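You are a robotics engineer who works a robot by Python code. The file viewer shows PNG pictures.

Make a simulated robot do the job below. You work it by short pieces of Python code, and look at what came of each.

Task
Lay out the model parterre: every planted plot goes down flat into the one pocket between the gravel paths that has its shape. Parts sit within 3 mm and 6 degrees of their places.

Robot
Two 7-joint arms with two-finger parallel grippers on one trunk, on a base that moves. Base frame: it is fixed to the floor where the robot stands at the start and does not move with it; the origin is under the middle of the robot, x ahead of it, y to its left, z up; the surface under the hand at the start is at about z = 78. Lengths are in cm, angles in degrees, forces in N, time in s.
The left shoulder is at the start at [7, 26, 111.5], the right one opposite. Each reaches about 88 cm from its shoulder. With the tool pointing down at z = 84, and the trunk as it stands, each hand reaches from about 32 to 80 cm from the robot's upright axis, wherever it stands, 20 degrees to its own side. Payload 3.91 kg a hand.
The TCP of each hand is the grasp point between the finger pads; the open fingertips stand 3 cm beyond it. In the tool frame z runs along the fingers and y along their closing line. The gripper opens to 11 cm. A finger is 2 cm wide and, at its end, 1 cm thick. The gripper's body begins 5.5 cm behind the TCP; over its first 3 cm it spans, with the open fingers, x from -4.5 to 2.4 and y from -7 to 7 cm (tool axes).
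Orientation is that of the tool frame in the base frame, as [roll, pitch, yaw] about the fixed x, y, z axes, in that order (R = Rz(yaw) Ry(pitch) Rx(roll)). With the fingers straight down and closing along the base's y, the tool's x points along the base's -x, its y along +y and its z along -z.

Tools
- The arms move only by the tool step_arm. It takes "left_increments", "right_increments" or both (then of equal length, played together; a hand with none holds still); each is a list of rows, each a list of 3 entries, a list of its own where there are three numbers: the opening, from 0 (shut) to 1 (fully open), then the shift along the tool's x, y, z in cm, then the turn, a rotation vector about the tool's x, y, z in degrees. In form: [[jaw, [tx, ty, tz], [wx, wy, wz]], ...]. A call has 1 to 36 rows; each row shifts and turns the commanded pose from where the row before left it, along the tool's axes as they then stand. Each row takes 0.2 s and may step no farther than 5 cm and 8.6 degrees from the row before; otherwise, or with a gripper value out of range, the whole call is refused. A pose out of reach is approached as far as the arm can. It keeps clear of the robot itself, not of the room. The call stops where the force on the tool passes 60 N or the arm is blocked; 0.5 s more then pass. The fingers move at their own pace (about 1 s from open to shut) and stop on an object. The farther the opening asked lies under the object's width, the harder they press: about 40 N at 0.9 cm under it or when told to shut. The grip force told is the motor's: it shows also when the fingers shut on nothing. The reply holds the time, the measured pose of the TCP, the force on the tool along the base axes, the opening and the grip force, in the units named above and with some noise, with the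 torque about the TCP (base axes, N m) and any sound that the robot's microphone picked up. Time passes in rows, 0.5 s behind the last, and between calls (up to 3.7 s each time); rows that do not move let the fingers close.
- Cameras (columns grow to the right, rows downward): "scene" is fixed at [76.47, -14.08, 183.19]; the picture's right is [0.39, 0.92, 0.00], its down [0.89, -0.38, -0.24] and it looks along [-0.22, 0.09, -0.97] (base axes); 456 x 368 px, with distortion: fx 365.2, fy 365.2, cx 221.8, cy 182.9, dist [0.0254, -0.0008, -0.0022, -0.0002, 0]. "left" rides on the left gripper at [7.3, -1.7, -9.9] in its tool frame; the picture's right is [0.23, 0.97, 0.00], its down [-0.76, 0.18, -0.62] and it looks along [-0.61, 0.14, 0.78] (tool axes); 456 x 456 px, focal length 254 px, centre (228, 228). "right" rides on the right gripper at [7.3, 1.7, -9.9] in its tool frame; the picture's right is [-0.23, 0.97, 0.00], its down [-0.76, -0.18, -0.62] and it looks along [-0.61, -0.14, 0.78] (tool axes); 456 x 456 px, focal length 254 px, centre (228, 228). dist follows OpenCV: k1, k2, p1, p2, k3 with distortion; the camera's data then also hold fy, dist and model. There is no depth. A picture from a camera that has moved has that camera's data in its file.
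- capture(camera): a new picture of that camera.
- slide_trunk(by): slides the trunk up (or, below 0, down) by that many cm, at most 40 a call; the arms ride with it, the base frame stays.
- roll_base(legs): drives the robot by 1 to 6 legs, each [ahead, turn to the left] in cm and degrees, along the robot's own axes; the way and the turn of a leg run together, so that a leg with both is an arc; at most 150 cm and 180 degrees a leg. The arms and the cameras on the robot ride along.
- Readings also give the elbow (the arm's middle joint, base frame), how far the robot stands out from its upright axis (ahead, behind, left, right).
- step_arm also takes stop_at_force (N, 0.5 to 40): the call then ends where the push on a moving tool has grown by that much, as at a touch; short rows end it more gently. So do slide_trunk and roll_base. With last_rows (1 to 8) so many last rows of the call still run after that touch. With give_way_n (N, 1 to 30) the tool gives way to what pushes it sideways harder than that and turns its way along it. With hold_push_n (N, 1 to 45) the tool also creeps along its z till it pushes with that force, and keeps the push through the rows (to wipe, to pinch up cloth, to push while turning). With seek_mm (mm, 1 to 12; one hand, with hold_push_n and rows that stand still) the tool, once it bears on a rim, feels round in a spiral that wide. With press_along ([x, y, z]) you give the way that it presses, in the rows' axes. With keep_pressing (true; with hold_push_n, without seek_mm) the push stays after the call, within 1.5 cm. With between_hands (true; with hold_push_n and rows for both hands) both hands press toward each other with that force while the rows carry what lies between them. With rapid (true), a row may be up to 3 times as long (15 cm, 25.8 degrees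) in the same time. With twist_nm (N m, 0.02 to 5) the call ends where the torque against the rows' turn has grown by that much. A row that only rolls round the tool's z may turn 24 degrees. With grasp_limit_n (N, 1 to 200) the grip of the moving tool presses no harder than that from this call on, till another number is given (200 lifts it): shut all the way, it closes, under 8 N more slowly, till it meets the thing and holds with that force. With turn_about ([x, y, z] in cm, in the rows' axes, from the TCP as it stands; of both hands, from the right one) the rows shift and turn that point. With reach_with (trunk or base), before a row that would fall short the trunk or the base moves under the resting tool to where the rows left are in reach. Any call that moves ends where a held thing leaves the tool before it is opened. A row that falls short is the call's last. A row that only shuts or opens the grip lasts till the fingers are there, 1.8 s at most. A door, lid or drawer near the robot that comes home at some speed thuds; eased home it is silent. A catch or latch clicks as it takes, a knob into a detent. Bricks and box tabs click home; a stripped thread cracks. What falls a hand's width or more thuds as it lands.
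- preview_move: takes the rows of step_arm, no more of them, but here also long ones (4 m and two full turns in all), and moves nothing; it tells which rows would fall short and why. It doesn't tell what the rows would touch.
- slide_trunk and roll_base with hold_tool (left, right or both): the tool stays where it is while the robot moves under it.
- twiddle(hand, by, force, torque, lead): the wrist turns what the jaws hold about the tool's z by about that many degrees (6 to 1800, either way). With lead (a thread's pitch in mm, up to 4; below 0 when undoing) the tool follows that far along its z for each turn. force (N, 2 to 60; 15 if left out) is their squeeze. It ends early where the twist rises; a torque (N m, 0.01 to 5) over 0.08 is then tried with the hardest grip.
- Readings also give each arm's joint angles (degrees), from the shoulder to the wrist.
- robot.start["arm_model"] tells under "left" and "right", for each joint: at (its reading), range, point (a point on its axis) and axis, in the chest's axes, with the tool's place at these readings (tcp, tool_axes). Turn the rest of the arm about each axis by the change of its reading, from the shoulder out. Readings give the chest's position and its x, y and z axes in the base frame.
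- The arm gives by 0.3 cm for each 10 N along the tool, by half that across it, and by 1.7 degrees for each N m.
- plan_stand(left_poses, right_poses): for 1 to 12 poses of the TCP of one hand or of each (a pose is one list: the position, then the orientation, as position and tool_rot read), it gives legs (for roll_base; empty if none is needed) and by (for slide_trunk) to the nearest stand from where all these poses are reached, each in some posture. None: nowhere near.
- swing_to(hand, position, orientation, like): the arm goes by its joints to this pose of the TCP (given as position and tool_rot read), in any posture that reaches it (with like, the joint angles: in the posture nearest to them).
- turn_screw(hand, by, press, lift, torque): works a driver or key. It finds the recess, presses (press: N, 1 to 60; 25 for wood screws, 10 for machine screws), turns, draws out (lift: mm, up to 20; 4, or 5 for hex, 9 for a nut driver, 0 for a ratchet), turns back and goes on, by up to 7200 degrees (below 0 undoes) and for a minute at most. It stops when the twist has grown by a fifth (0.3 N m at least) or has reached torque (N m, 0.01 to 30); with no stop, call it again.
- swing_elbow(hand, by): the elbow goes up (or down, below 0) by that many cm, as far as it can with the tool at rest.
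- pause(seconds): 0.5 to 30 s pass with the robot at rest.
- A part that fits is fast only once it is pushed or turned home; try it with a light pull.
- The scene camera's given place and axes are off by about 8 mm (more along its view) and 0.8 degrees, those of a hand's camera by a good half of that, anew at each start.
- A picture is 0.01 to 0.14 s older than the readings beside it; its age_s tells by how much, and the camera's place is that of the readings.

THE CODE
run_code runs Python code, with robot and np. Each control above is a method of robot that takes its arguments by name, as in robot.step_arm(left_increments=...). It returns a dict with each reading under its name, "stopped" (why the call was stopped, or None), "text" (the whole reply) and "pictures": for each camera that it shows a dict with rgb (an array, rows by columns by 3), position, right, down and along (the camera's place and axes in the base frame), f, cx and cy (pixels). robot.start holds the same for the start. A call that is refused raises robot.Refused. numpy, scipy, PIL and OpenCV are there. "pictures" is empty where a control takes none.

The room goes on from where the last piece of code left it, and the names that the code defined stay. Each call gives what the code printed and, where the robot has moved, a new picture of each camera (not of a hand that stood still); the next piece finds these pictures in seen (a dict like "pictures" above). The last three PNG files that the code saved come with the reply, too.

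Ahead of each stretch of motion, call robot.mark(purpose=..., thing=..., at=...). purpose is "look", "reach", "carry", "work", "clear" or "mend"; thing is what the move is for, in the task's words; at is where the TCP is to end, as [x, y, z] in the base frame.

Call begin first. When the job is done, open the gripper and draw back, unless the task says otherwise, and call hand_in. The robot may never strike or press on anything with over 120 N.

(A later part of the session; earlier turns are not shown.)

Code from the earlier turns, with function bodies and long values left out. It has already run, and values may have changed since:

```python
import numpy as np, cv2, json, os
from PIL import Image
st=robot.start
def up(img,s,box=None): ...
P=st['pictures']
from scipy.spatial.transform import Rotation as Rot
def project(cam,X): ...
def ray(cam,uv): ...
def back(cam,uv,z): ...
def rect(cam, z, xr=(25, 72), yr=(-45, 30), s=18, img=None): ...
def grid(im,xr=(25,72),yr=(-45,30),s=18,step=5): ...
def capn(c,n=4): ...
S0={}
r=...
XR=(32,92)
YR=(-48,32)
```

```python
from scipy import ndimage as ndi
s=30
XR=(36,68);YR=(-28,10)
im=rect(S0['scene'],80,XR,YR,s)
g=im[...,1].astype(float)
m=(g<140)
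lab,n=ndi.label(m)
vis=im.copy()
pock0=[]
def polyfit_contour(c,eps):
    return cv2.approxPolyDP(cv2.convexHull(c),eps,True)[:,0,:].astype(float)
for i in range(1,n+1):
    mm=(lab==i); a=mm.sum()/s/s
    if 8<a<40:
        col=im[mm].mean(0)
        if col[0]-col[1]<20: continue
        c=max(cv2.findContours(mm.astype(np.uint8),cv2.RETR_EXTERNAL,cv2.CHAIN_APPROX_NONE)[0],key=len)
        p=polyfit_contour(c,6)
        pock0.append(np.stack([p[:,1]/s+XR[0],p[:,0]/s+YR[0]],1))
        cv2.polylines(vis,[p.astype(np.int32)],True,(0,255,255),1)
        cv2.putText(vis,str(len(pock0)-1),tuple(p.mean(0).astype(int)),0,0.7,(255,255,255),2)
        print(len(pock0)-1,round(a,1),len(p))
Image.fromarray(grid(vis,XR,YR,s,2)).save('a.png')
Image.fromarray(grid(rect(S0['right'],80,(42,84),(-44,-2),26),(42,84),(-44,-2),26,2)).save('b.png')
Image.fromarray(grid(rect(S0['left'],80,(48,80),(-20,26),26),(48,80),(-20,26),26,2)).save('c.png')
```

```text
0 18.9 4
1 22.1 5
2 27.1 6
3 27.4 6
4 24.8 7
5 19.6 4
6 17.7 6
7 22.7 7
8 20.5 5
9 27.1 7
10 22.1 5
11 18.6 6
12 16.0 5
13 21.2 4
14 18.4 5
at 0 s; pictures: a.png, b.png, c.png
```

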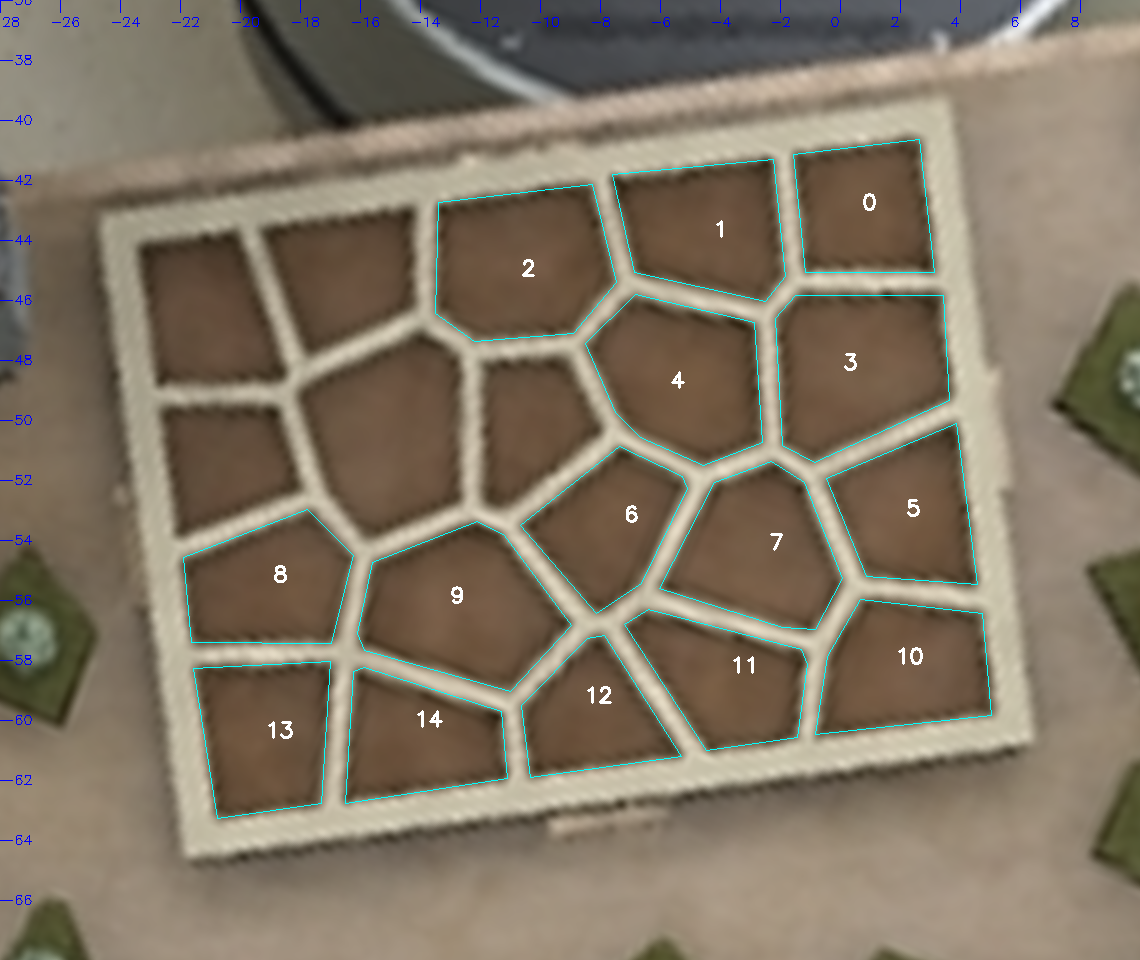

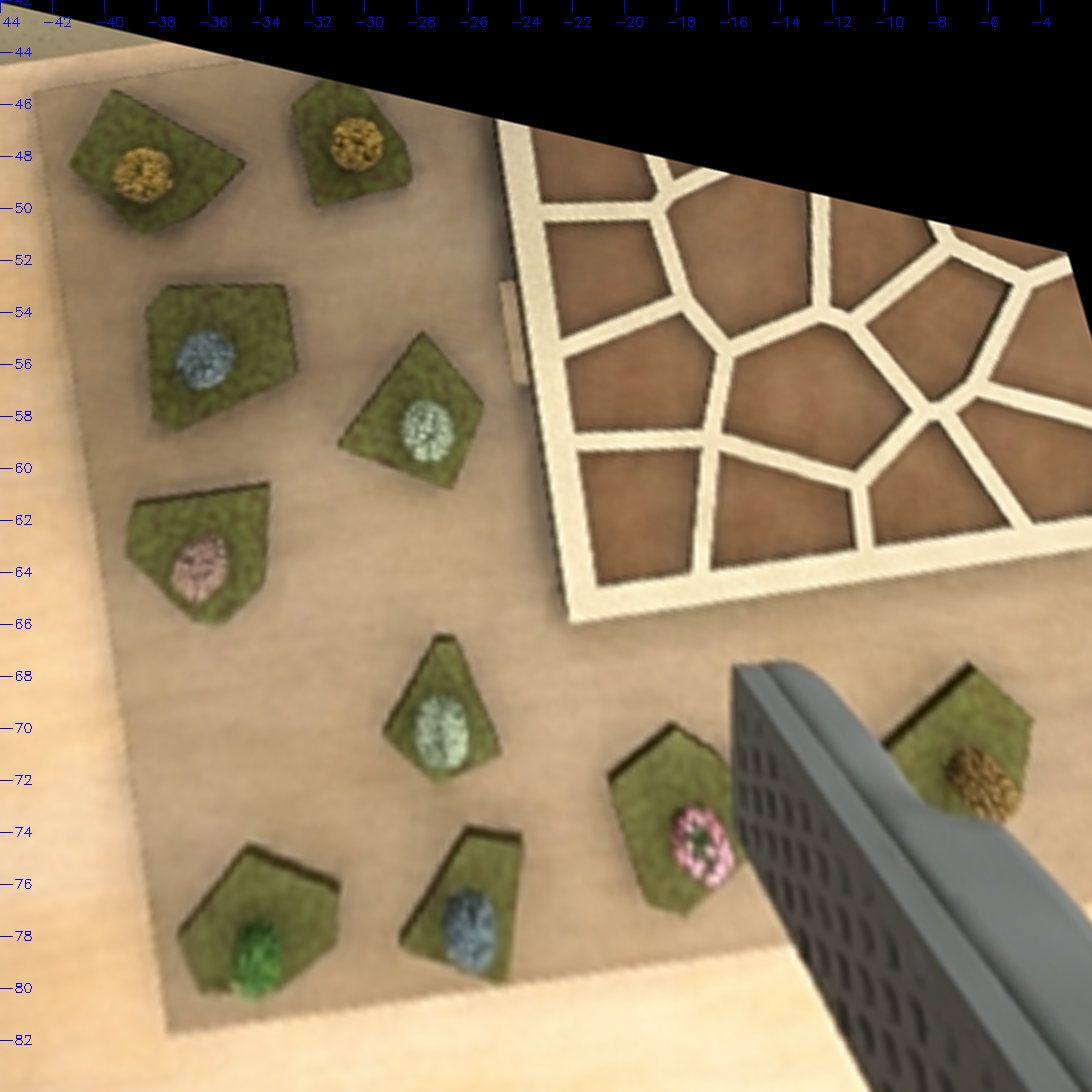

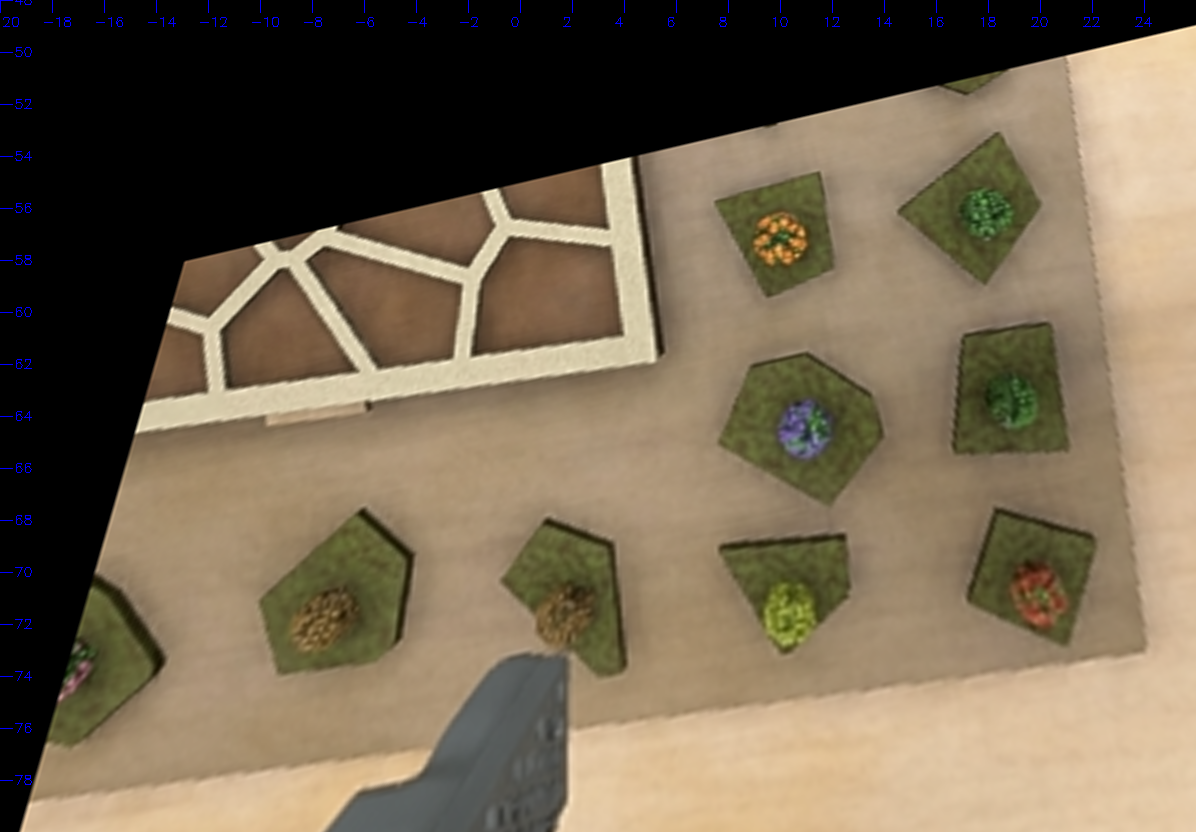

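```python
from scipy.optimize import least_squares
pp=[[(794,155),(919,139),(934,272),(805,272)],
[(612,175),(773,159),(785,275),(765,301),(635,272)],
[(438,203),(593,184),(617,281),(574,333),(475,341),(436,315)],
[(796,295),(943,295),(949,400),(814,462),(782,445),(776,316)],
[(636,294),(755,322),(763,443),(703,466),(625,428),(585,343)],
[(827,479),(956,423),(977,584),(866,576)],
[(619,446),(688,479),(641,584),(597,613),(521,524)],
[(713,483),(772,461),(804,477),(843,578),(814,629),(660,590)],
[(184,557),(307,509),(353,555),(332,643),(192,642)],
[(372,562),(476,521),(505,534),(573,626),(509,691),(355,648)],
[(860,599),(982,613),(991,715),(816,734),(828,654)],
[(625,624),(648,609),(807,652),(798,738),(707,750)],
[(590,638),(604,635),(681,756),(529,776),(522,706)],
[(194,668),(330,661),(321,802),(217,818)],
[(356,672),(501,711),(507,778),(345,803)],
[(138,245),(238,233),(286,382),(158,388)],
[(262,228),(414,207),(414,312),(306,366)],
[(162,407),(279,404),(299,492),(177,537)],
[(300,388),(427,333),(463,357),(461,502),(368,540),(321,495)],
[(483,362),(567,356),(604,432),(510,510),(483,503)]]
PK0=[np.array([[r/30+36,c/30-28] for c,r in p]) for p in pp]
def centroid(p):
    x,y=p[:,0],p[:,1]; xn,yn=np.roll(x,-1),np.roll(y,-1); cr=x*yn-xn*y; A=cr.sum()/2
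    return np.array([((x+xn)*cr).sum(),((y+yn)*cr).sum()])/(6*A)
def area(p):
    x,y=p[:,0],p[:,1]; return (x*np.roll(y,-1)-np.roll(x,-1)*y).sum()/2
def R2(a):
    c,s=np.cos(a),np.sin(a); return np.array([[c,-s],[s,c]])
# tray model in the tray frame: seeds(20x2), half sizes a,b (pocket outer lines), wall half width w
def lines_of(T):
    # returns N[20,24,2], D[20,24]: inside is N.x<=D
    S=T['S']; d=S[None,:,:]-S[:,None,:]; L=np.linalg.norm(d,axis=-1); L[np.arange(20),np.arange(20)]=1
    n=d/L[...,None]; mid=(S[None]+S[:,None])/2
    D=(n*mid).sum(-1)-T['w']; D[np.arange(20),np.arange(20)]=1e3
    nb=np.array([[1,0],[-1,0],[0,1],[0,-1.]]); Db=np.array([T['a'],T['a'],T['b'],T['b']])
    return np.concatenate([n,np.broadcast_to(nb,(20,4,2))],1),np.concatenate([D,np.broadcast_to(Db,(20,4))],1)
def clip_poly(N,D,inset=0):
    poly=[(np.array([-99.,-99]),-1),(np.array([99.,-99]),-1),(np.array([99.,99]),-1),(np.array([-99.,99]),-1)]
    for j in range(len(D)):
        if D[j]>500: continue
        out=[]
        for k in range(len(poly)):
            p,e=poly[k]; q=poly[(k+1)%len(poly)][0]
            fp=N[j]@p-D[j]+inset; fq=N[j]@q-D[j]+inset
            if fp<=0:
                out.append((p,e))
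                if fq>0: out.append((p+(q-p)*fp/(fp-fq),j))
            elif fq<=0: out.append((p+(q-p)*fp/(fp-fq),e))
        poly=out
    return np.array([p for p,e in poly]),[e for p,e in poly]
c0=np.mean([PK0[0][1],PK0[10][2],PK0[13][3],PK0[15][0]],0)
d=PK0[10][2]-PK0[0][1]; th0=np.arctan2(d[1],d[0])
print(c0,np.degrees(th0))
Q=[(p-c0)@R2(th0) for p in PK0]
S=np.array([centroid(q) for q in Q])
a0=9.7;b0=13.1
# associate edges
assoc=[]
for i,q in enumerate(Q):
    for k in range(len(q)):
        p1,p2=q[k],q[(k+1)%len(q)]; m=(p1+p2)/2; t=(p2-p1)/np.linalg.norm(p2-p1); n=np.array([t[1],-t[0]])
        if n@(m-S[i])<0:n=-n
        o=m+n*1.0
        if abs(o[0])>a0: j=20 if o[0]>0 else 21
        elif abs(o[1])>b0: j=22 if o[1]>0 else 23
        else:
            ds=[cv2.pointPolygonTest(qq.astype(np.float32),tuple(map(float,o)),True) if ii!=i else -99 for ii,qq in enumerate(Q)]
            j=int(np.argmax(ds))
        if np.linalg.norm(p2-p1)>0.8: assoc+= [(i,j,p1),(i,j,p2)]
I=np.array([a[0] for a in assoc]);J=np.array([a[1] for a in assoc]);X=np.array([a[2] for a in assoc])
def f(x):
    T=dict(S=x[:40].reshape(20,2),a=x[40],b=x[41],w=x[42]); N,D=lines_of(T)
    return (N[I,J]*X).sum(-1)-D[I,J]
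r=least_squares(f,np.r_[S.ravel(),a0,b0,0.33],loss='soft_l1',f_scale=0.1)
print(r.x[40:],np.std(r.fun),np.abs(r.fun).max())
T=dict(S=r.x[:40].reshape(20,2),a=r.x[40],b=r.x[41],w=r.x[42],c=c0,th=th0)
N,D=lines_of(T)
vis=im.copy()
for i in range(20):
    p,e=clip_poly(N[i],D[i]); pw=p@R2(th0).T+c0
    px=np.stack([(pw[:,1]+28)*30,(pw[:,0]-36)*30],1)
    cv2.polylines(vis,[np.round(px).astype(np.int32)],True,(0,255,255),1)
    cv2.putText(vis,str(i),tuple(px.mean(0).astype(int)),0,0.7,(255,255,255),2)
    print(i,e,np.round(np.linalg.norm(p-np.roll(p,-1,0),axis=1),2),round(area(p),1))
Image.fromarray(vis).save('a.png')
```

```text
[51.975 -9.125] 7.125016348901795
[ 9.64321284 13.08991803  0.35965305] 0.06865058531175983 0.23098565231883583
0 [21, 1, 3, 22] [4.19 3.76 4.4  4.32] 17.3
1 [0, 21, 2, 4, 3] [3.9  5.38 3.16 4.24 1.06] 19.8
2 [4, 1, 21, 16, 18, 19] [2.42 3.28 5.24 3.68 1.53 3.14] 25.6
3 [0, 1, 4, 7, 5, 22] [4.66 1.11 4.17 1.21 5.05 3.56] 26.1
4 [3, 1, 2, 19, 6, 7] [3.98 4.18 2.3  2.96 2.91 2.08] 23.4
5 [3, 7, 10, 22] [4.67 3.42 3.73 5.59] 18.1
6 [7, 4, 19, 9, 12, 11] [3.98 2.61 4.14 3.73 0.38 1.29] 16.6
7 [5, 3, 4, 6, 11, 10] [3.67 1.29 2.18 3.85 5.3  1.85] 21.7
8 [13, 9, 18, 17, 23] [4.78 2.89 2.08 4.67 2.93] 19.7
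9 [6, 19, 18, 8, 14, 12] [3.85 1.03 3.62 2.92 5.27 3.17] 26.4
10 [5, 7, 11, 20, 22] [3.91 1.99 3.11 5.81 3.59] 21.4
11 [10, 7, 6, 12, 20] [3.06 5.51 0.98 5.08 3.02] 18.4
12 [11, 6, 9, 14, 20] [4.87 0.33 3.39 2.31 5.17] 15.1
13 [20, 14, 8, 23] [3.66 4.61 4.68 4.98] 19.8
14 [12, 9, 13, 20] [2.25 5.05 4.31 5.53] 16.9
15 [17, 18, 16, 21, 23] [4.06 0.26 5.17 3.22 4.84] 18.8
16 [2, 21, 15, 18] [3.55 5.24 4.81 4.1 ] 19.1
17 [8, 18, 15, 23] [4.43 2.94 3.89 4.35] 14.9
18 [2, 16, 15, 17, 8, 9, 19] [1.46 4.43 0.36 3.3  2.17 3.46 4.81] 27.2
19 [6, 4, 2, 18, 9] [4.23 2.79 2.83 4.67 0.81] 14.6
at 0 s; pictures: a.png
```

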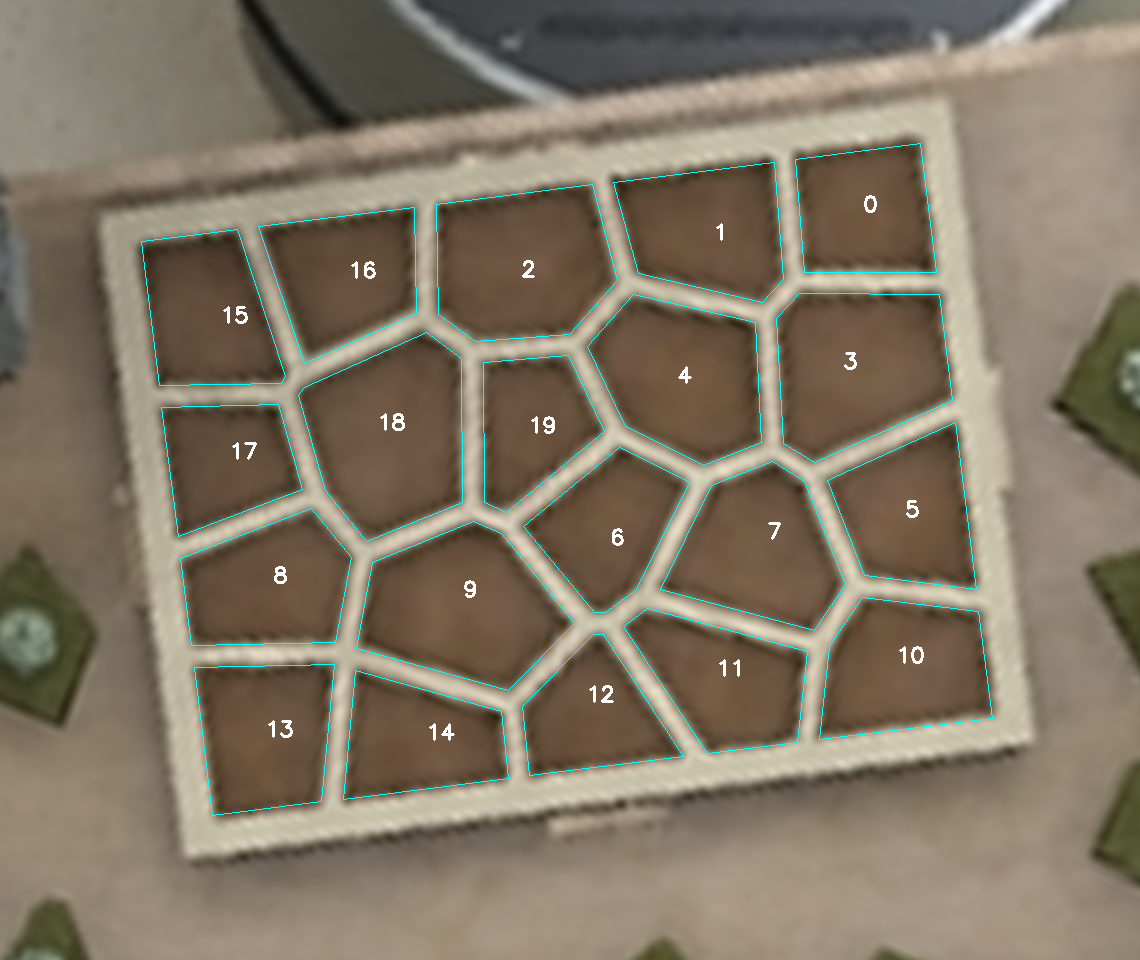

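```python
from scipy.optimize import linear_sum_assignment
# plots: name, view, seed position (in that view's rectified frame at z=80)
PL=[('goldA','right',(48.2,-38.3)),('goldB','right',(47.4,-30.6)),('blueA','right',(55.5,-35.6)),('mintA','right',(58,-27.9)),('pinkA','right',(63,-36.2)),
('mintB','scene',(68.8,-26.4)),('green','scene',(76.8,-33.5)),('blueB','scene',(76.2,-25.5)),('pinkB','scene',(73,-17.1)),('brownA','scene',(70.6,-6.7)),
('brownB','scene',(70.3,2.7)),('limeA','scene',(70.2,11.3)),('red','left',(70.2,19.7)),('dkgreenA','left',(63,18.8)),('purple','left',(64.4,10.9)),
('orange','left',(56.8,10)),('dkgreenB','left',(56,17.6)),('white','scene',(48.6,9.8)),('limeB','scene',(47.6,18)),('yellow','scene',(41,13.2))]
def plot_mask(cam,c,z=80,s=25,h=4.6):
    xr=(c[0]-h,c[0]+h); yr=(c[1]-h,c[1]+h)
    im=rect(cam,z,xr,yr,s).astype(float)
    m=(im[...,1]>=im[...,0]-6)&(im[...,2]<80)&(im.sum(-1)>5)|((im[...,2]<55)&(im.sum(-1)>5))
    m=ndi.binary_opening(m,iterations=2)
    n0=im.shape[0]//2
    yy,xx=np.mgrid[:im.shape[0],:im.shape[1]]
    m|=((yy-n0)**2+(xx-n0)**2<(1.0*s)**2)
    lab,n=ndi.label(m); mm=lab==lab[n0,n0]
    cn=max(cv2.findContours(mm.astype(np.uint8),cv2.RETR_EXTERNAL,cv2.CHAIN_APPROX_NONE)[0],key=len)
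    hull=cv2.convexHull(cn)[:,0,:].astype(float)
    P_=np.stack([hull[:,1]/s+xr[0],hull[:,0]/s+yr[0]],1)
    return P_,im.astype(np.uint8),hull
ang=np.radians(np.arange(360))
def radial(p,c):
    # radial function of a convex polygon
    q=p-c
    if area(q)<0:q=q[::-1]
    e=np.roll(q,-1,0)-q; n=np.stack([e[:,1],-e[:,0]],1); n/=np.linalg.norm(n,axis=1)[:,None]+1e-12
    d=(n*q).sum(1); u=np.stack([np.cos(ang),np.sin(ang)],1); nu=u@n.T
    return np.min(np.where(nu>1e-6,d/np.maximum(nu,1e-6),1e3),1)
pk=[clip_poly(N[i],D[i])[0]@R2(th0).T+c0 for i in range(20)]
rk=[radial(p,centroid(p)) for p in pk]
cost=np.zeros((20,20));best=np.zeros((20,20));off=np.zeros((20,20));tiles=[];PC=[];sec=np.zeros((20,20))
for a,(nm,v,c) in enumerate(PL):
    p,imm,hull=plot_mask(S0[v],c); cc=centroid(p); PC.append(cc); rp=radial(p,cc)
    cv2.polylines(imm,[hull.astype(np.int32)],True,(255,0,255),1); cv2.putText(imm,nm,(3,15),0,0.5,(255,255,255),1); tiles.append(imm[:230,:230])
    for j in range(20):
        dd=np.array([rp-np.roll(rk[j],k) for k in range(360)])
        e=np.sqrt(dd.var(1)+0.3*(dd.mean(1)+0.05)**2); k=e.argmin(); cost[a,j]=e[k];best[a,j]=k;off[a,j]=dd[k].mean()
        far=np.abs((np.arange(360)-k+180)%360-180)>25; sec[a,j]=e[far].min()
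ri,ci=linear_sum_assignment(cost)
for a,j in zip(ri,ci):
    o=np.argsort(cost[a])
    print(PL[a][0],np.round(PC[a],1),'->',j,'rot',best[a,j],'cost %.3f off %.2f sec %.3f'%(cost[a,j],off[a,j],sec[a,j]),'| top',o[:3],np.round(cost[a,o[:3]],3))
Image.fromarray(np.vstack([np.hstack(tiles[i*5:i*5+5]) for i in range(4)])).save('a.png')
```

```text
goldA [ 48.4 -38.2] -> 10 rot 143.0 cost 0.068 off 0.03 sec 0.357 | top [10  3 15] [0.068 0.208 0.21 ]
goldB [ 47.5 -30.7] -> 6 rot 66.0 cost 0.114 off -0.03 sec 0.362 | top [ 6 17 15] [0.114 0.183 0.208]
blueA [ 55.4 -35.7] -> 3 rot 1.0 cost 0.053 off -0.00 sec 0.412 | top [3 9 2] [0.053 0.207 0.236]
mintA [ 58.  -27.9] -> 5 rot 137.0 cost 0.090 off -0.00 sec 0.340 | top [ 5 16  7] [0.09  0.12  0.219]
pinkA [ 63.  -36.2] -> 7 rot 202.0 cost 0.050 off -0.04 sec 0.224 | top [ 7  5 16] [0.05  0.244 0.28 ]
mintB [ 68.9 -26.4] -> 19 rot 201.0 cost 0.076 off 0.01 sec 0.399 | top [19 12  6] [0.076 0.212 0.25 ]
green [ 76.9 -33.4] -> 4 rot 65.0 cost 0.050 off -0.02 sec 0.251 | top [ 4  9 18] [0.05  0.185 0.22 ]
blueB [ 76.3 -25.4] -> 14 rot 75.0 cost 0.099 off 0.05 sec 0.494 | top [14  6  1] [0.099 0.158 0.168]
pinkB [ 73.  -17.2] -> 18 rot 197.0 cost 0.060 off -0.04 sec 0.357 | top [18  4  2] [0.06  0.217 0.225]
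brownA [70.8 -6.8] -> 9 rot 238.0 cost 0.065 off -0.09 sec 0.383 | top [9 4 3] [0.065 0.17  0.221]
brownB [70.4  2.5] -> 11 rot 152.0 cost 0.072 off -0.08 sec 0.496 | top [11 19 14] [0.072 0.208 0.28 ]
limeA [70.1 11.3] -> 12 rot 178.0 cost 0.071 off 0.01 sec 0.273 | top [12  5 19] [0.071 0.181 0.208]
red [70.  19.7] -> 0 rot 337.0 cost 0.058 off -0.00 sec 0.152 | top [ 0 13 16] [0.058 0.17  0.188]
dkgreenA [63.1 18.8] -> 13 rot 181.0 cost 0.061 off -0.04 sec 0.278 | top [13  1  0] [0.061 0.138 0.19 ]
purple [64.3 10.9] -> 2 rot 143.0 cost 0.081 off -0.13 sec 0.218 | top [ 2  3 10] [0.081 0.233 0.234]
orange [56.9 10. ] -> 17 rot 278.0 cost 0.045 off -0.09 sec 0.273 | top [17  0  6] [0.045 0.197 0.228]
dkgreenB [56.  17.5] -> 16 rot 31.0 cost 0.083 off -0.18 sec 0.348 | top [16  5  0] [0.083 0.111 0.172]
white [48.7  9.8] -> 15 rot 322.0 cost 0.086 off 0.05 sec 0.276 | top [15  8 10] [0.086 0.14  0.146]
limeB [47.7 17.8] -> 8 rot 262.0 cost 0.089 off 0.04 sec 0.292 | top [ 8  1 15] [0.089 0.201 0.203]
yellow [40.9 13.2] -> 1 rot 339.0 cost 0.130 off 0.13 sec 0.374 | top [ 1 13  4] [0.13  0.167 0.191]
at 0 s; pictures: a.png
```

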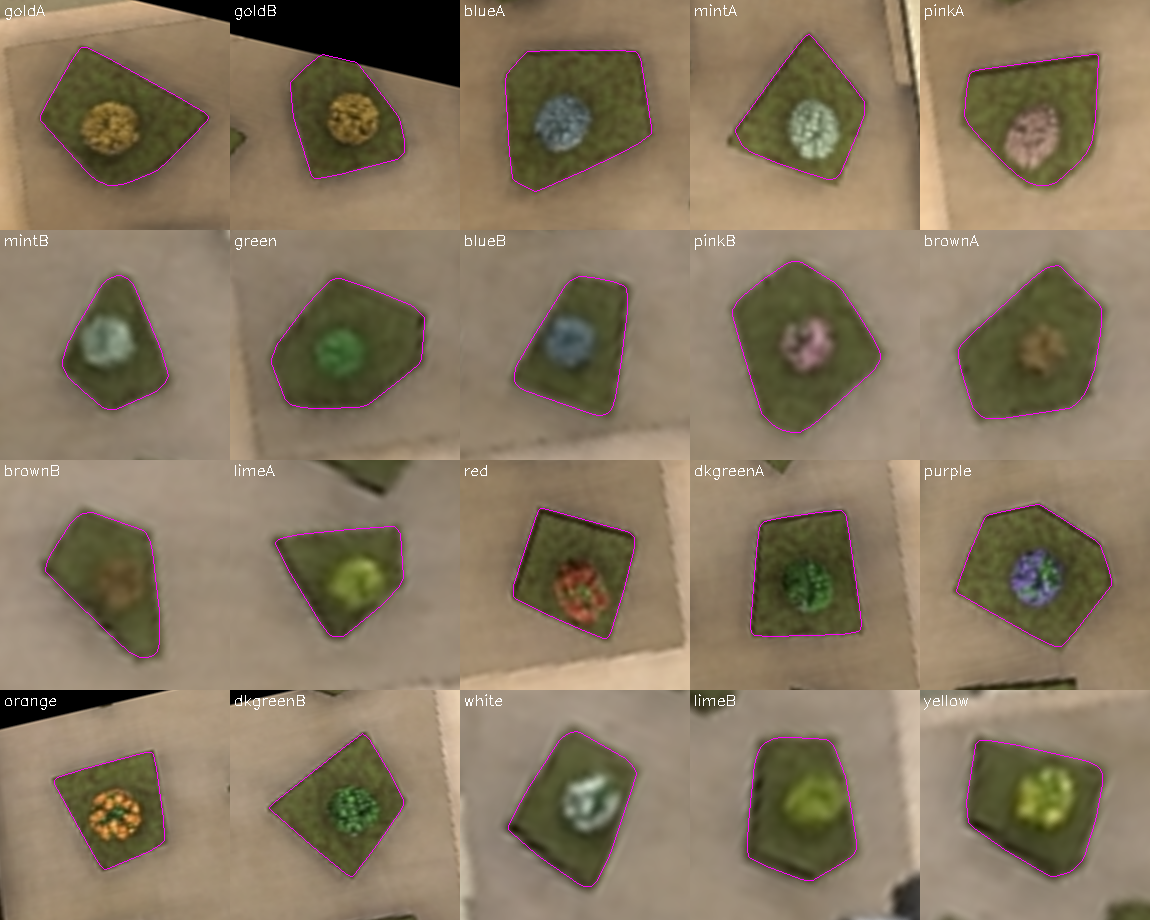

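```python
NAME={int(j):PL[a][0] for a,j in zip(ri,ci)}
# ---------- model state ----------
M=dict(S=T['S'].copy(),a=T['a'],b=T['b'],w=T['w'],c=c0+np.array([0.7,-0.5]),th=th0,A=T['a']+1.2,B=T['b']+1.2,
       zT=80.4,zP=80.0,zM=79.3,cl=0.12,
       cam={k:np.zeros(6) for k in('scene','left','right')},bias={k:np.zeros(2) for k in('scene','left','right')},
       plot=np.zeros((20,3)))
CEN=np.array([centroid(clip_poly(N[i],D[i])[0]) for i in range(20)])  # fixed reference point of each cell (tray frame)
for a,j in zip(ri,ci):
    M['plot'][j]=[*(PC[a]+(np.array([0.7,-0.5]) if PL[a][1]=='scene' else 0)),th0+np.radians(best[a,j])]
def truecam(v,M,dv=None):
    c=v['cam']; Rn=np.stack([c['right'],c['down'],c['along']],1)
    u,_,vt=np.linalg.svd(Rn); Rn=u@vt
    d=M['cam'][v['name']]
    R=Rn@Rot.from_rotvec(np.radians(d[3:])).as_matrix(); p=c['position']+Rn@d[:3]
    if dv is None: dv=v.get('dv')
    if dv is not None:
        R=Rot.from_rotvec(np.radians(dv[3:])).as_matrix()@R; p=p+dv[:3]
    o={k:c[k] for k in c if k in('f','fy','cx','cy','dist','rgb')}
    o.update(position=p,right=R[:,0],down=R[:,1],along=R[:,2],R=R); return o
def samp(img,uv):
    sh=uv.shape[:-1]; u=uv.reshape(-1,2)
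    out=np.stack([ndi.map_coordinates(img[...,k],[u[:,1],u[:,0]],order=1,mode='nearest') for k in range(img.shape[-1])],-1)
    return out.reshape(*sh,-1)
def edge_scan(cam,img,P1,P2,nout,Rpx,wts,trim=0.12,step=2.0,sign=1,sig=0.6):
    # returns measured pixel points, px per cm across the edge, colours inside/outside, strength
    if min((P1-cam['position'])@cam['along'],(P2-cam['position'])@cam['along'])<3: return None
    u1,u2=project(cam,P1),project(cam,P2); Lp=np.linalg.norm(u2-u1); Lc=np.linalg.norm(P2-P1)
    if Lc<1e-3: return None
    tr=trim/Lc+1.8/max(Lp,1e-6)
    if tr>=0.5: return None
    n=max(1,int(Lp*(1-2*tr)/step)+1); n=min(n,200)
    t=np.linspace(tr,1-tr,n) if n>1 else np.array([0.5])
    X=P1+t[:,None]*(P2-P1); u=project(cam,X)
    tg=project(cam,X+0.01*(P2-P1)/Lc)-u; tg/=np.linalg.norm(tg,axis=1)[:,None]
    nn=np.stack([tg[:,1],-tg[:,0]],1); sc=((project(cam,X+0.01*nout)-u)*nn).sum(1)/0.01
    nn*=np.sign(sc)[:,None]; sc=np.abs(sc)
    H,W=img.shape[:2]; mg=Rpx+3
    ok=(u[:,0]>mg)&(u[:,0]<W-1-mg)&(u[:,1]>mg)&(u[:,1]<H-1-mg)
    if not ok.any(): return None
    u,nn,tg,sc,X=u[ok],nn[ok],tg[ok],sc[ok],X[ok]
    ts=np.arange(-Rpx-3,Rpx+3.01,0.25)
    pr=0
    for o in(-0.8,0,0.8): pr=pr+samp(img,u[:,None,:]+ts[None,:,None]*nn[:,None,:]+o*tg[:,None,:])/3
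    y=pr@np.asarray(wts,float)*sign
    g=ndi.gaussian_filter1d(y,sig/0.25,axis=1,order=1,mode='nearest')*4
    gm=g.copy(); gm[:,:12]=-1e9; gm[:,-12:]=-1e9
    k=gm.argmax(1); ii=np.arange(len(k))
    a_,b_,c_=g[ii,k-1],g[ii,k],g[ii,k+1]; den=a_-2*b_+c_
    dl=np.where(den<-1e-9,0.5*(a_-c_)/np.minimum(den,-1e-9),0)
    good=(b_>=a_)&(b_>=c_)
    tt=ts[k]+0.25*np.clip(dl,-1,1)
    return dict(uv=u+tt[:,None]*nn,sc=sc,cin=pr[ii,k-8],cout=pr[ii,k+8],g=np.where(good,b_,0),t=tt,X=X)
def w3(p,z): return np.array([p[0],p[1],z])
def measure(v,M,Rpx=2.5,Rcm=0.0):
    cam=truecam(v,M); img=v['cam']['rgb'].astype(np.float32); N,D=lines_of(M); Rt=R2(M['th']); rows=[]
    def rp(X): return max(Rpx,Rcm*cam['f']/np.linalg.norm(X-cam['position']))
    def add(e,ok,kind,i,j):
        for k in np.where(ok)[0]: rows.append((kind,i,j,*e['uv'][k],e['sc'][k]))
    def gravel(c): return (c[:,1]>135)&(c[:,0]-c[:,2]>5)&(c[:,1]>0.88*c[:,0])
    for i in range(20):
        if i in v['filled']: continue
        p,ed=clip_poly(N[i],D[i]); pw=p@Rt.T+M['c']
        for k,j in enumerate(ed):
            P1=w3(pw[k],M['zT'])
            e=edge_scan(cam,img,P1,w3(pw[(k+1)%len(p)],M['zT']),w3(Rt@N[i,j],0),min(rp(P1),12),[0.2,0.5,0.3])
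            if e is None: continue
            add(e,(e['g']>12)&gravel(e['cout'])&(e['cin'][:,0]-e['cin'][:,2]>8)&(e['cin'][:,0]>=e['cin'][:,1]),0,i,j)
    for i in v['onmat']:
        p,ed=clip_poly(N[i],D[i],M['cl']); q=M['plot'][i]; Rp=R2(q[2]); pw=(p-CEN[i])@Rp.T+q[:2]
        for k,j in enumerate(ed):
            n=Rp@N[i,j]; face=(cam['position'][:2]-pw[k])@n
            kind=2 if face>0 else 1; z=M['zM'] if face>0 else M['zP']
            P1=w3(pw[k],z);P2=w3(pw[(k+1)%len(p)],z)
            e=edge_scan(cam,img,P1,P2,w3(n,0),min(rp(P1),12),[0.45,0,0.55])
            if e is None: continue
            ci_,co=e['cin'],e['cout']
            ok=(e['g']>6)&(co[:,0]-co[:,2]>10)&(co[:,0]>co[:,1]+3)&(co[:,2]>55)&(ci_[:,2]<70)&(ci_[:,1]>=ci_[:,0]-9)&(ci_[:,1]>ci_[:,2]+4)&(ci_[:,1]<135)
            # leave out what the plant hides
            pc=project(cam,w3(q[:2],M['zP']+1.5)); rr=1.45*cam['f']/((w3(q[:2],M['zP']+1.5)-cam['position'])@cam['along'])
            ok&=np.linalg.norm(e['uv']-pc,axis=1)>rr
            add(e,ok,kind,i,j)
    r=np.array(rows).reshape(-1,6)
    if v.get('mask') is not None and len(r):
        r=r[~v['mask'][np.round(r[:,4]).astype(int),np.round(r[:,3]).astype(int)]]
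    v['m']=r
    c0_=dict(v['cam']); c0_.update(right=np.array([1.,0,0]),down=np.array([0,1.,0]),along=np.array([0,0,1.]))
    v['rays']=ray(c0_,r[:,3:5]) if len(r) else np.zeros((0,3))
    return r
def vres(v,M,ND=None,dv=None):
    r=v['m']
    if len(r)==0: return np.zeros(0)
    N,D=ND if ND is not None else lines_of(M)
    cam=truecam(v,M,dv); kind=r[:,0].astype(int); i=r[:,1].astype(int); j=r[:,2].astype(int)
    d=v['rays']@cam['R'].T; z=np.array([M['zT'],M['zP'],M['zM']])[kind]
    X=cam['position'][:2]+d[:,:2]*((z-cam['position'][2])/d[:,2])[:,None]
    isp=kind>0
    th=np.where(isp,M['plot'][i,2],M['th']); o=np.where(isp[:,None],M['plot'][i,:2],M['c'])
    Y=X-o; c,s=np.cos(th),np.sin(th); Y=np.stack([c*Y[:,0]+s*Y[:,1],-s*Y[:,0]+c*Y[:,1]],1)+isp[:,None]*CEN[i]
    dist=(N[i,j]*Y).sum(1)-D[i,j]+isp*M['cl']
    return dist*r[:,5]-M['bias'][v['name']][isp.astype(int)]
def draw(v,M,s=3,box=None,pts=True):
    cam=truecam(v,M); im=up(v['cam']['rgb'],s).copy(); N,D=lines_of(M)
    def pl(P,col): 
        if ((P-cam['position'])@cam['along']).min()<3: return
        u=(project(cam,P)+0.5)*s-0.5; cv2.polylines(im,[np.round(u*16).astype(np.int32)],True,col,1,cv2.LINE_AA,4)
    for i in range(20):
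        p,_=clip_poly(N[i],D[i]); pw=p@R2(M['th']).T+M['c']; pl(np.c_[pw,np.full(len(p),M['zT'])],(0,255,255))
    for i in v['onmat']:
        p,_=clip_poly(N[i],D[i],M['cl']); q=M['plot'][i]; pw=(p-CEN[i])@R2(q[2]).T+q[:2]; pl(np.c_[pw,np.full(len(p),M['zP'])],(255,0,255))
    if pts and 'm' in v:
        for r in v['m']: cv2.circle(im,tuple(np.round((r[3:5]+0.5)*s-0.5).astype(int)),1,(255,0,0),-1)
    if box: im=im[box[1]*s:box[3]*s,box[0]*s:box[2]*s]
    return im
V=[dict(name=k,cam=S0[k],onmat=list(range(20)),filled=[],dv=np.zeros(6)) for k in('scene','right','left')]
# first guess of the scene camera's error: a shift
Rn=np.stack([S0['scene'][k] for k in('right','down','along')],1)
M['cam']['scene'][:3]=Rn.T@np.array([0.7,-0.5,0.4])
for v,n in zip(V,'abc'):
    measure(v,M,3); print(v['name'],len(v['m']))
    Image.fromarray(draw(v,M,4,{'scene':(85,85,355,335),'right':(100,0,456,260),'left':(0,0,330,220)}[v['name']])).save(n+'.png')
```

```text
scene 741
right 1020
left 497
at 0 s; pictures: a.png, b.png, c.png
```

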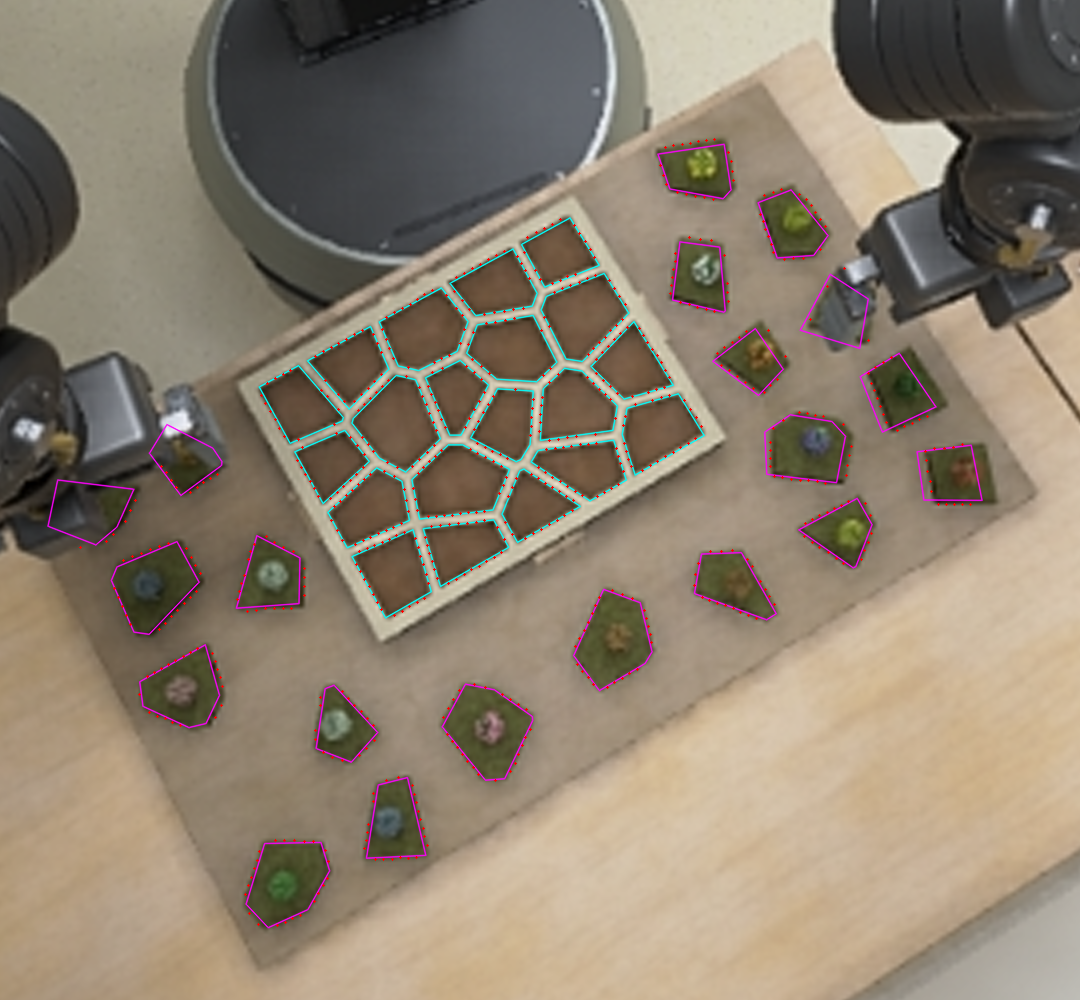

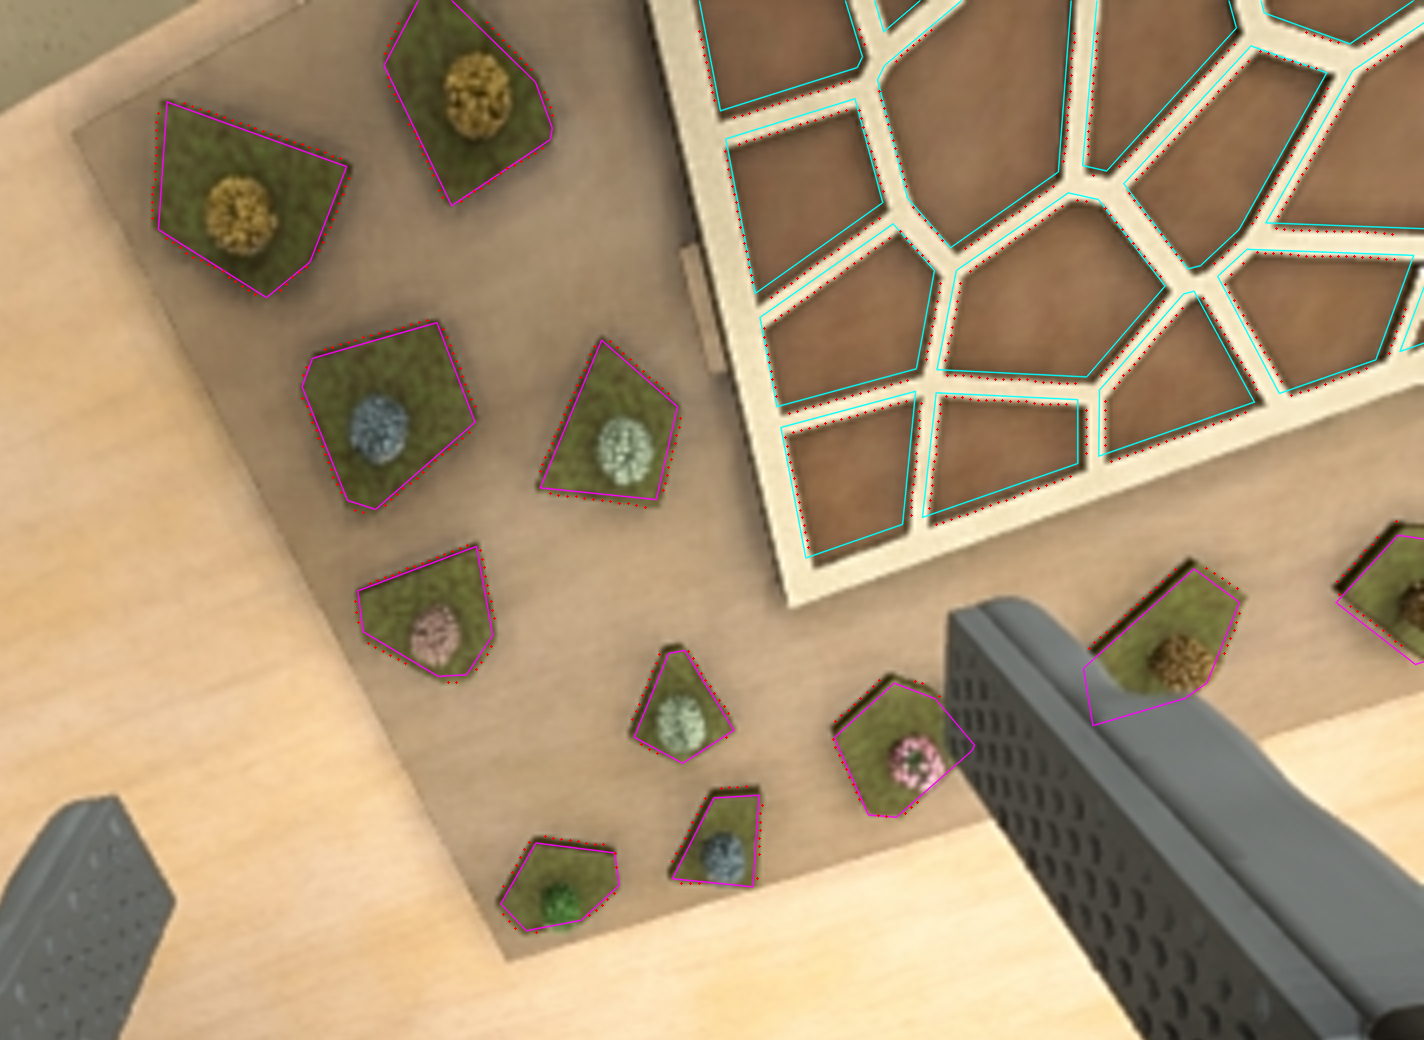

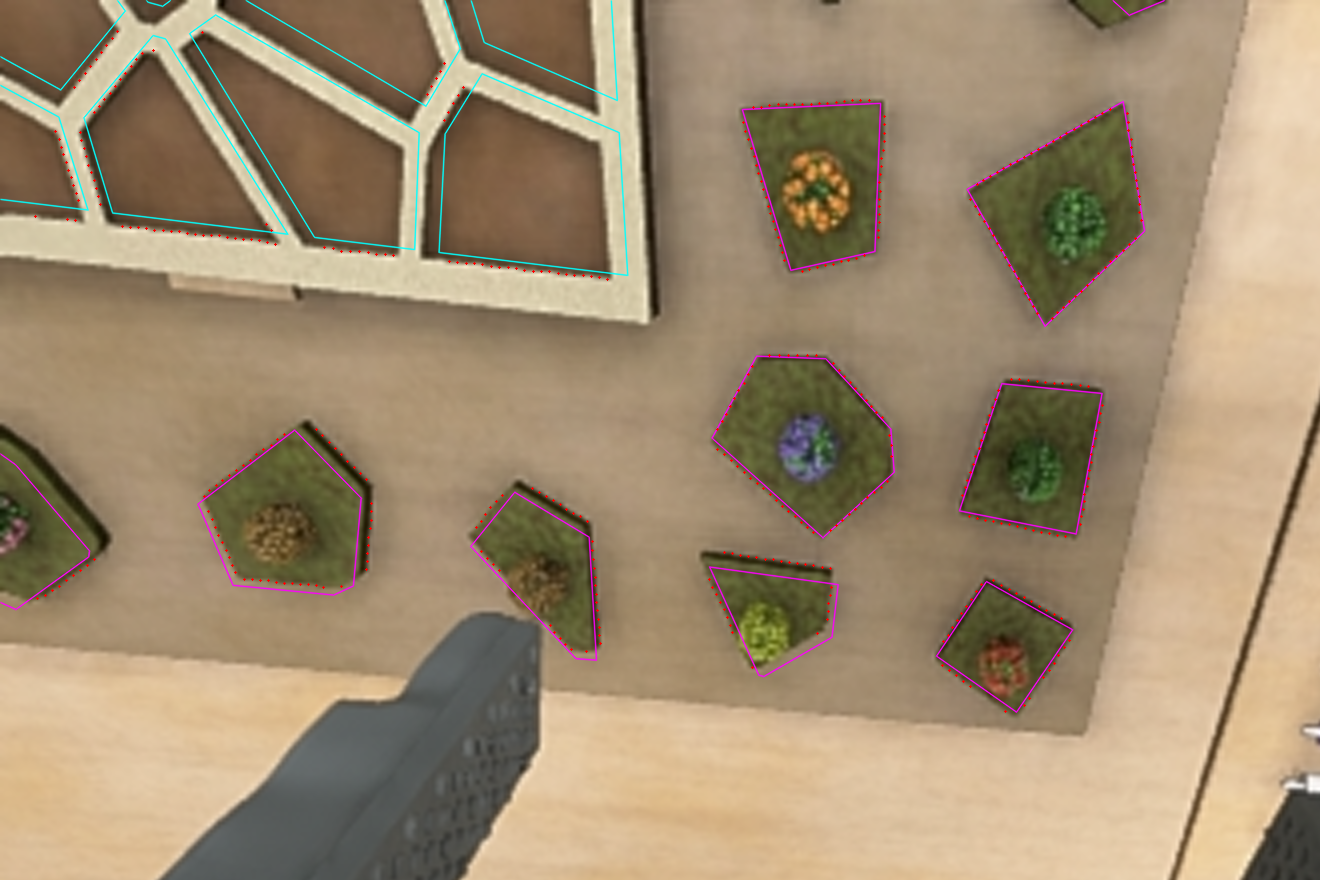

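```python
import copy,time
KEYS=[('S',40),('a',1),('b',1),('w',1),('c',2),('th',1),('zT',1),('zP',1),('zM',1),('cl',1),('plot',60)]
CN=['scene','left','right']
def pack(M):
    return np.concatenate([np.ravel(M[k]) for k,n in KEYS]+[M['cam'][c] for c in CN]+[M['bias'][c] for c in CN]).astype(float)
IDX={};o=0
for k,n in KEYS: IDX[k]=np.arange(o,o+n); o+=n
for c in CN: IDX['cam'+c]=np.arange(o,o+6); o+=6
for c in CN: IDX['bias'+c]=np.arange(o,o+2); o+=2
NG=o
def unpack(x,M0):
    M=dict(M0)
    for k,n in KEYS: M[k]=x[IDX[k]].reshape(np.shape(M0[k])).copy() if n>1 else float(x[IDX[k][0]])
    M['cam']={c:x[IDX['cam'+c]].copy() for c in CN}; M['bias']={c:x[IDX['bias'+c]].copy() for c in CN}
    return M
SIGDV=np.array([0.02,0.02,0.02,0.03,0.03,0.03])
EXTRA=[]   # further priors: functions of M giving scaled residuals
def priors(M,Mi):
    r=[(M['S']-Mi['S']).ravel()/1.0,((M['plot']-Mi['plot'])/[2,2,0.5]).ravel(),[(M['zP']-M['zM']-0.7)/0.3,(M['cl']-0.12)/0.1,(M['zM']-78.5)/2]]
    r+=[M['cam']['scene']/[0.8,0.8,1.5,0.8,0.8,0.8]]+[M['cam'][c]/[0.35,0.35,0.45,0.45,0.45,0.45] for c in('left','right')]
    r+=[M['bias'][c]/0.3 for c in CN]+[np.atleast_1d(f(M)) for f in EXTRA]
    return np.concatenate([np.ravel(a) for a in r])
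def solve(V,M,iters=4,free=None,sig=0.5,cs=0.5,verbose=True):
    Mi=copy.deepcopy(M); x=pack(M)
    fi=np.arange(NG) if free is None else np.unique(np.concatenate([IDX[k] if isinstance(k,str) else np.array(k) for k in free]))
    nf=len(fi); pos={g:k for k,g in enumerate(fi)}
    for it in range(iters):
        M=unpack(x,M); n=nf+6*len(V); H=np.zeros((n,n)); g=np.zeros(n); ND=lines_of(M); eps=1e-5
        Ms=[];NDs=[]
        for k in fi:
            xx=x.copy(); xx[k]+=eps; m=unpack(xx,M); Ms.append(m); NDs.append(lines_of(m) if k<43 else ND)
        r0=priors(M,Mi); J=np.stack([(priors(m,Mi)-r0)/eps for m in Ms],1) if nf else np.zeros((len(r0),0)); H[:nf,:nf]+=J.T@J; g[:nf]+=J.T@r0
        for a,v in enumerate(V):
            sl=np.arange(nf+6*a,nf+6*a+6); sd=v.get('sigdv',SIGDV)
            H[sl,sl]+=1/sd**2; g[sl]+=v['dv']/sd**2
            if len(v['m'])==0: continue
            r0=vres(v,M,ND); cols=[];ids=[]
            pls=set(v['m'][v['m'][:,0]>0,1].astype(int))
            for q,k in enumerate(fi):
                if k in IDX['plot'] and (k-IDX['plot'][0])//3 not in pls: continue
                if any(k in IDX['cam'+c] or k in IDX['bias'+c] for c in CN if c!=v['name']): continue
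                cols.append((vres(v,Ms[q],NDs[q])-r0)/eps); ids.append(q)
            for k in range(6):
                d=v['dv'].copy(); d[k]+=eps; cols.append((vres(v,M,ND,d)-r0)/eps); ids.append(sl[k])
            J=np.stack(cols,1); w=1/(1+(r0/cs)**2)/sig**2*v.get('wt',1); ids=np.array(ids)
            H[np.ix_(ids,ids)]+=J.T@(J*w[:,None]); g[ids]+=J.T@(w*r0)
        dx=-np.linalg.solve(H+1e-6*np.eye(n),g); x[fi]+=dx[:nf]
        for a,v in enumerate(V): v['dv']=v['dv']+dx[nf+6*a:nf+6*a+6]
    M=unpack(x,M); C=np.linalg.inv(H+1e-6*np.eye(n)); sd=np.zeros(NG); sd[fi]=np.sqrt(np.diag(C)[:nf]); M['sd']=sd
    if verbose: report(V,M)
    return M
def report(V,M):
    np.set_printoptions(precision=3,suppress=True,linewidth=160)
    print(' '.join('%s %s±%s'%(k,np.round(M[k],3),np.round(M['sd'][IDX[k]],3)) for k in('a','b','w','c','zT','zP','zM','cl')),'th',np.degrees(M['th']))
    for c in CN: print(c,M['cam'][c],'±',M['sd'][IDX['cam'+c]],'bias',M['bias'][c])
    for v in V[-12:]:
        r=vres(v,M)
        if len(r): print(v['name'],v.get('tag',''),len(r),'mad %.3f'%(1.48*np.median(np.abs(r))),'dv',v['dv'])
t=time.time()
for R_,cs in[(4,2),(3,1),(2.5,0.5),(2,0.5)]:
    for v in V: measure(v,M,R_)
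    M=solve(V,M,3,cs=cs,verbose=R_==2)
print(time.time()-t)
for i in range(20): print(i,NAME[i],np.round(M['plot'][i,:2],2),'turn needed %.1f'%((np.degrees(M['th']-M['plot'][i,2])+180)%360-180),'pocket',np.round(R2(M['th'])@CEN[i]+M['c'],2))
for v,n in zip(V,'abc'):
    Image.fromarray(draw(v,M,4,{'scene':(85,85,355,335),'right':(100,0,456,260),'left':(0,0,330,220)}[v['name']],False)).save(n+'.png')
```

```text
a 9.44±[0.079] b 12.816±[0.106] w 0.305±[0.011] c [ 53.022 -10.14 ]±[0.238 0.215] zT 81.181±[0.433] zP 80.014±[0.446] zM 79.412±[0.448] cl 0.023±[0.02] th 7.949531871902977
scene [-0.607 -0.461  1.313 -0.838 -0.028 -0.281] ± [0.379 0.437 0.6   0.226 0.19  0.263] bias [-0.054  0.051]
left [-0.036  0.256 -0.646  0.173 -0.097 -0.274] ± [0.272 0.249 0.293 0.205 0.202 0.219] bias [-0.154 -0.028]
right [ 0.152 -0.163  0.726  0.077 -0.241  0.172] ± [0.277 0.247 0.29  0.14  0.188 0.215] bias [-0.184 -0.006]
scene  766 mad 0.086 dv [-0.    -0.    -0.    -0.    -0.001  0.   ]
right  1066 mad 0.089 dv [ 0.001  0.    -0.001 -0.     0.    -0.001]
left  732 mad 0.096 dv [-0.    -0.     0.002 -0.001  0.     0.001]
4.745978593826294
0 red [69.95 19.94] turn needed 23.5 pocket [43.97 -0.3 ]
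1 yellow [41.58 12.01] turn needed 21.0 pocket [44.61 -5.57]
2 purple [64.47 10.56] turn needed -143.0 pocket [ 45.84 -11.73]
3 blueA [ 55.36 -35.38] turn needed -0.4 pocket [49.13 -0.47]
4 green [ 77.29 -34.17] turn needed -63.5 pocket [49.55 -6.31]
5 mintA [ 58.02 -28.22] turn needed -135.0 pocket [53.97  1.33]
6 goldB [ 47.64 -30.57] turn needed -64.9 pocket [54.58 -8.7 ]
7 pinkA [ 63.29 -36.3 ] turn needed 157.0 pocket [55.3  -3.68]
8 limeB [48.21 16.28] turn needed 97.2 pocket [ 56.71 -20.03]
9 brownA [71.16 -7.71] turn needed 121.4 pocket [ 57.36 -13.58]
10 goldA [ 48.29 -38.27] turn needed -142.4 pocket [59.2   1.22]
11 brownB [70.69  1.38] turn needed -152.1 pocket [59.65 -4.78]
12 limeA [70.32 10.08] turn needed -177.1 pocket [60.92 -9.16]
13 dkgreenA [62.7  18.89] turn needed 179.7 pocket [ 61.65 -20.07]
14 blueB [ 76.87 -25.77] turn needed -75.4 pocket [ 61.78 -14.94]
15 white [49.1   8.36] turn needed 39.4 pocket [ 47.64 -22.19]
16 dkgreenB [55.83 17.1 ] turn needed -30.2 pocket [ 46.34 -17.65]
17 orange [56.41  9.66] turn needed 82.3 pocket [ 52.57 -21.49]
18 pinkB [ 73.4  -17.86] turn needed 163.2 pocket [ 51.64 -16.04]
19 mintB [ 69.61 -27.04] turn needed 158.1 pocket [ 51.22 -11.33]
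at 0 s; pictures: a.png, b.png, c.png
```

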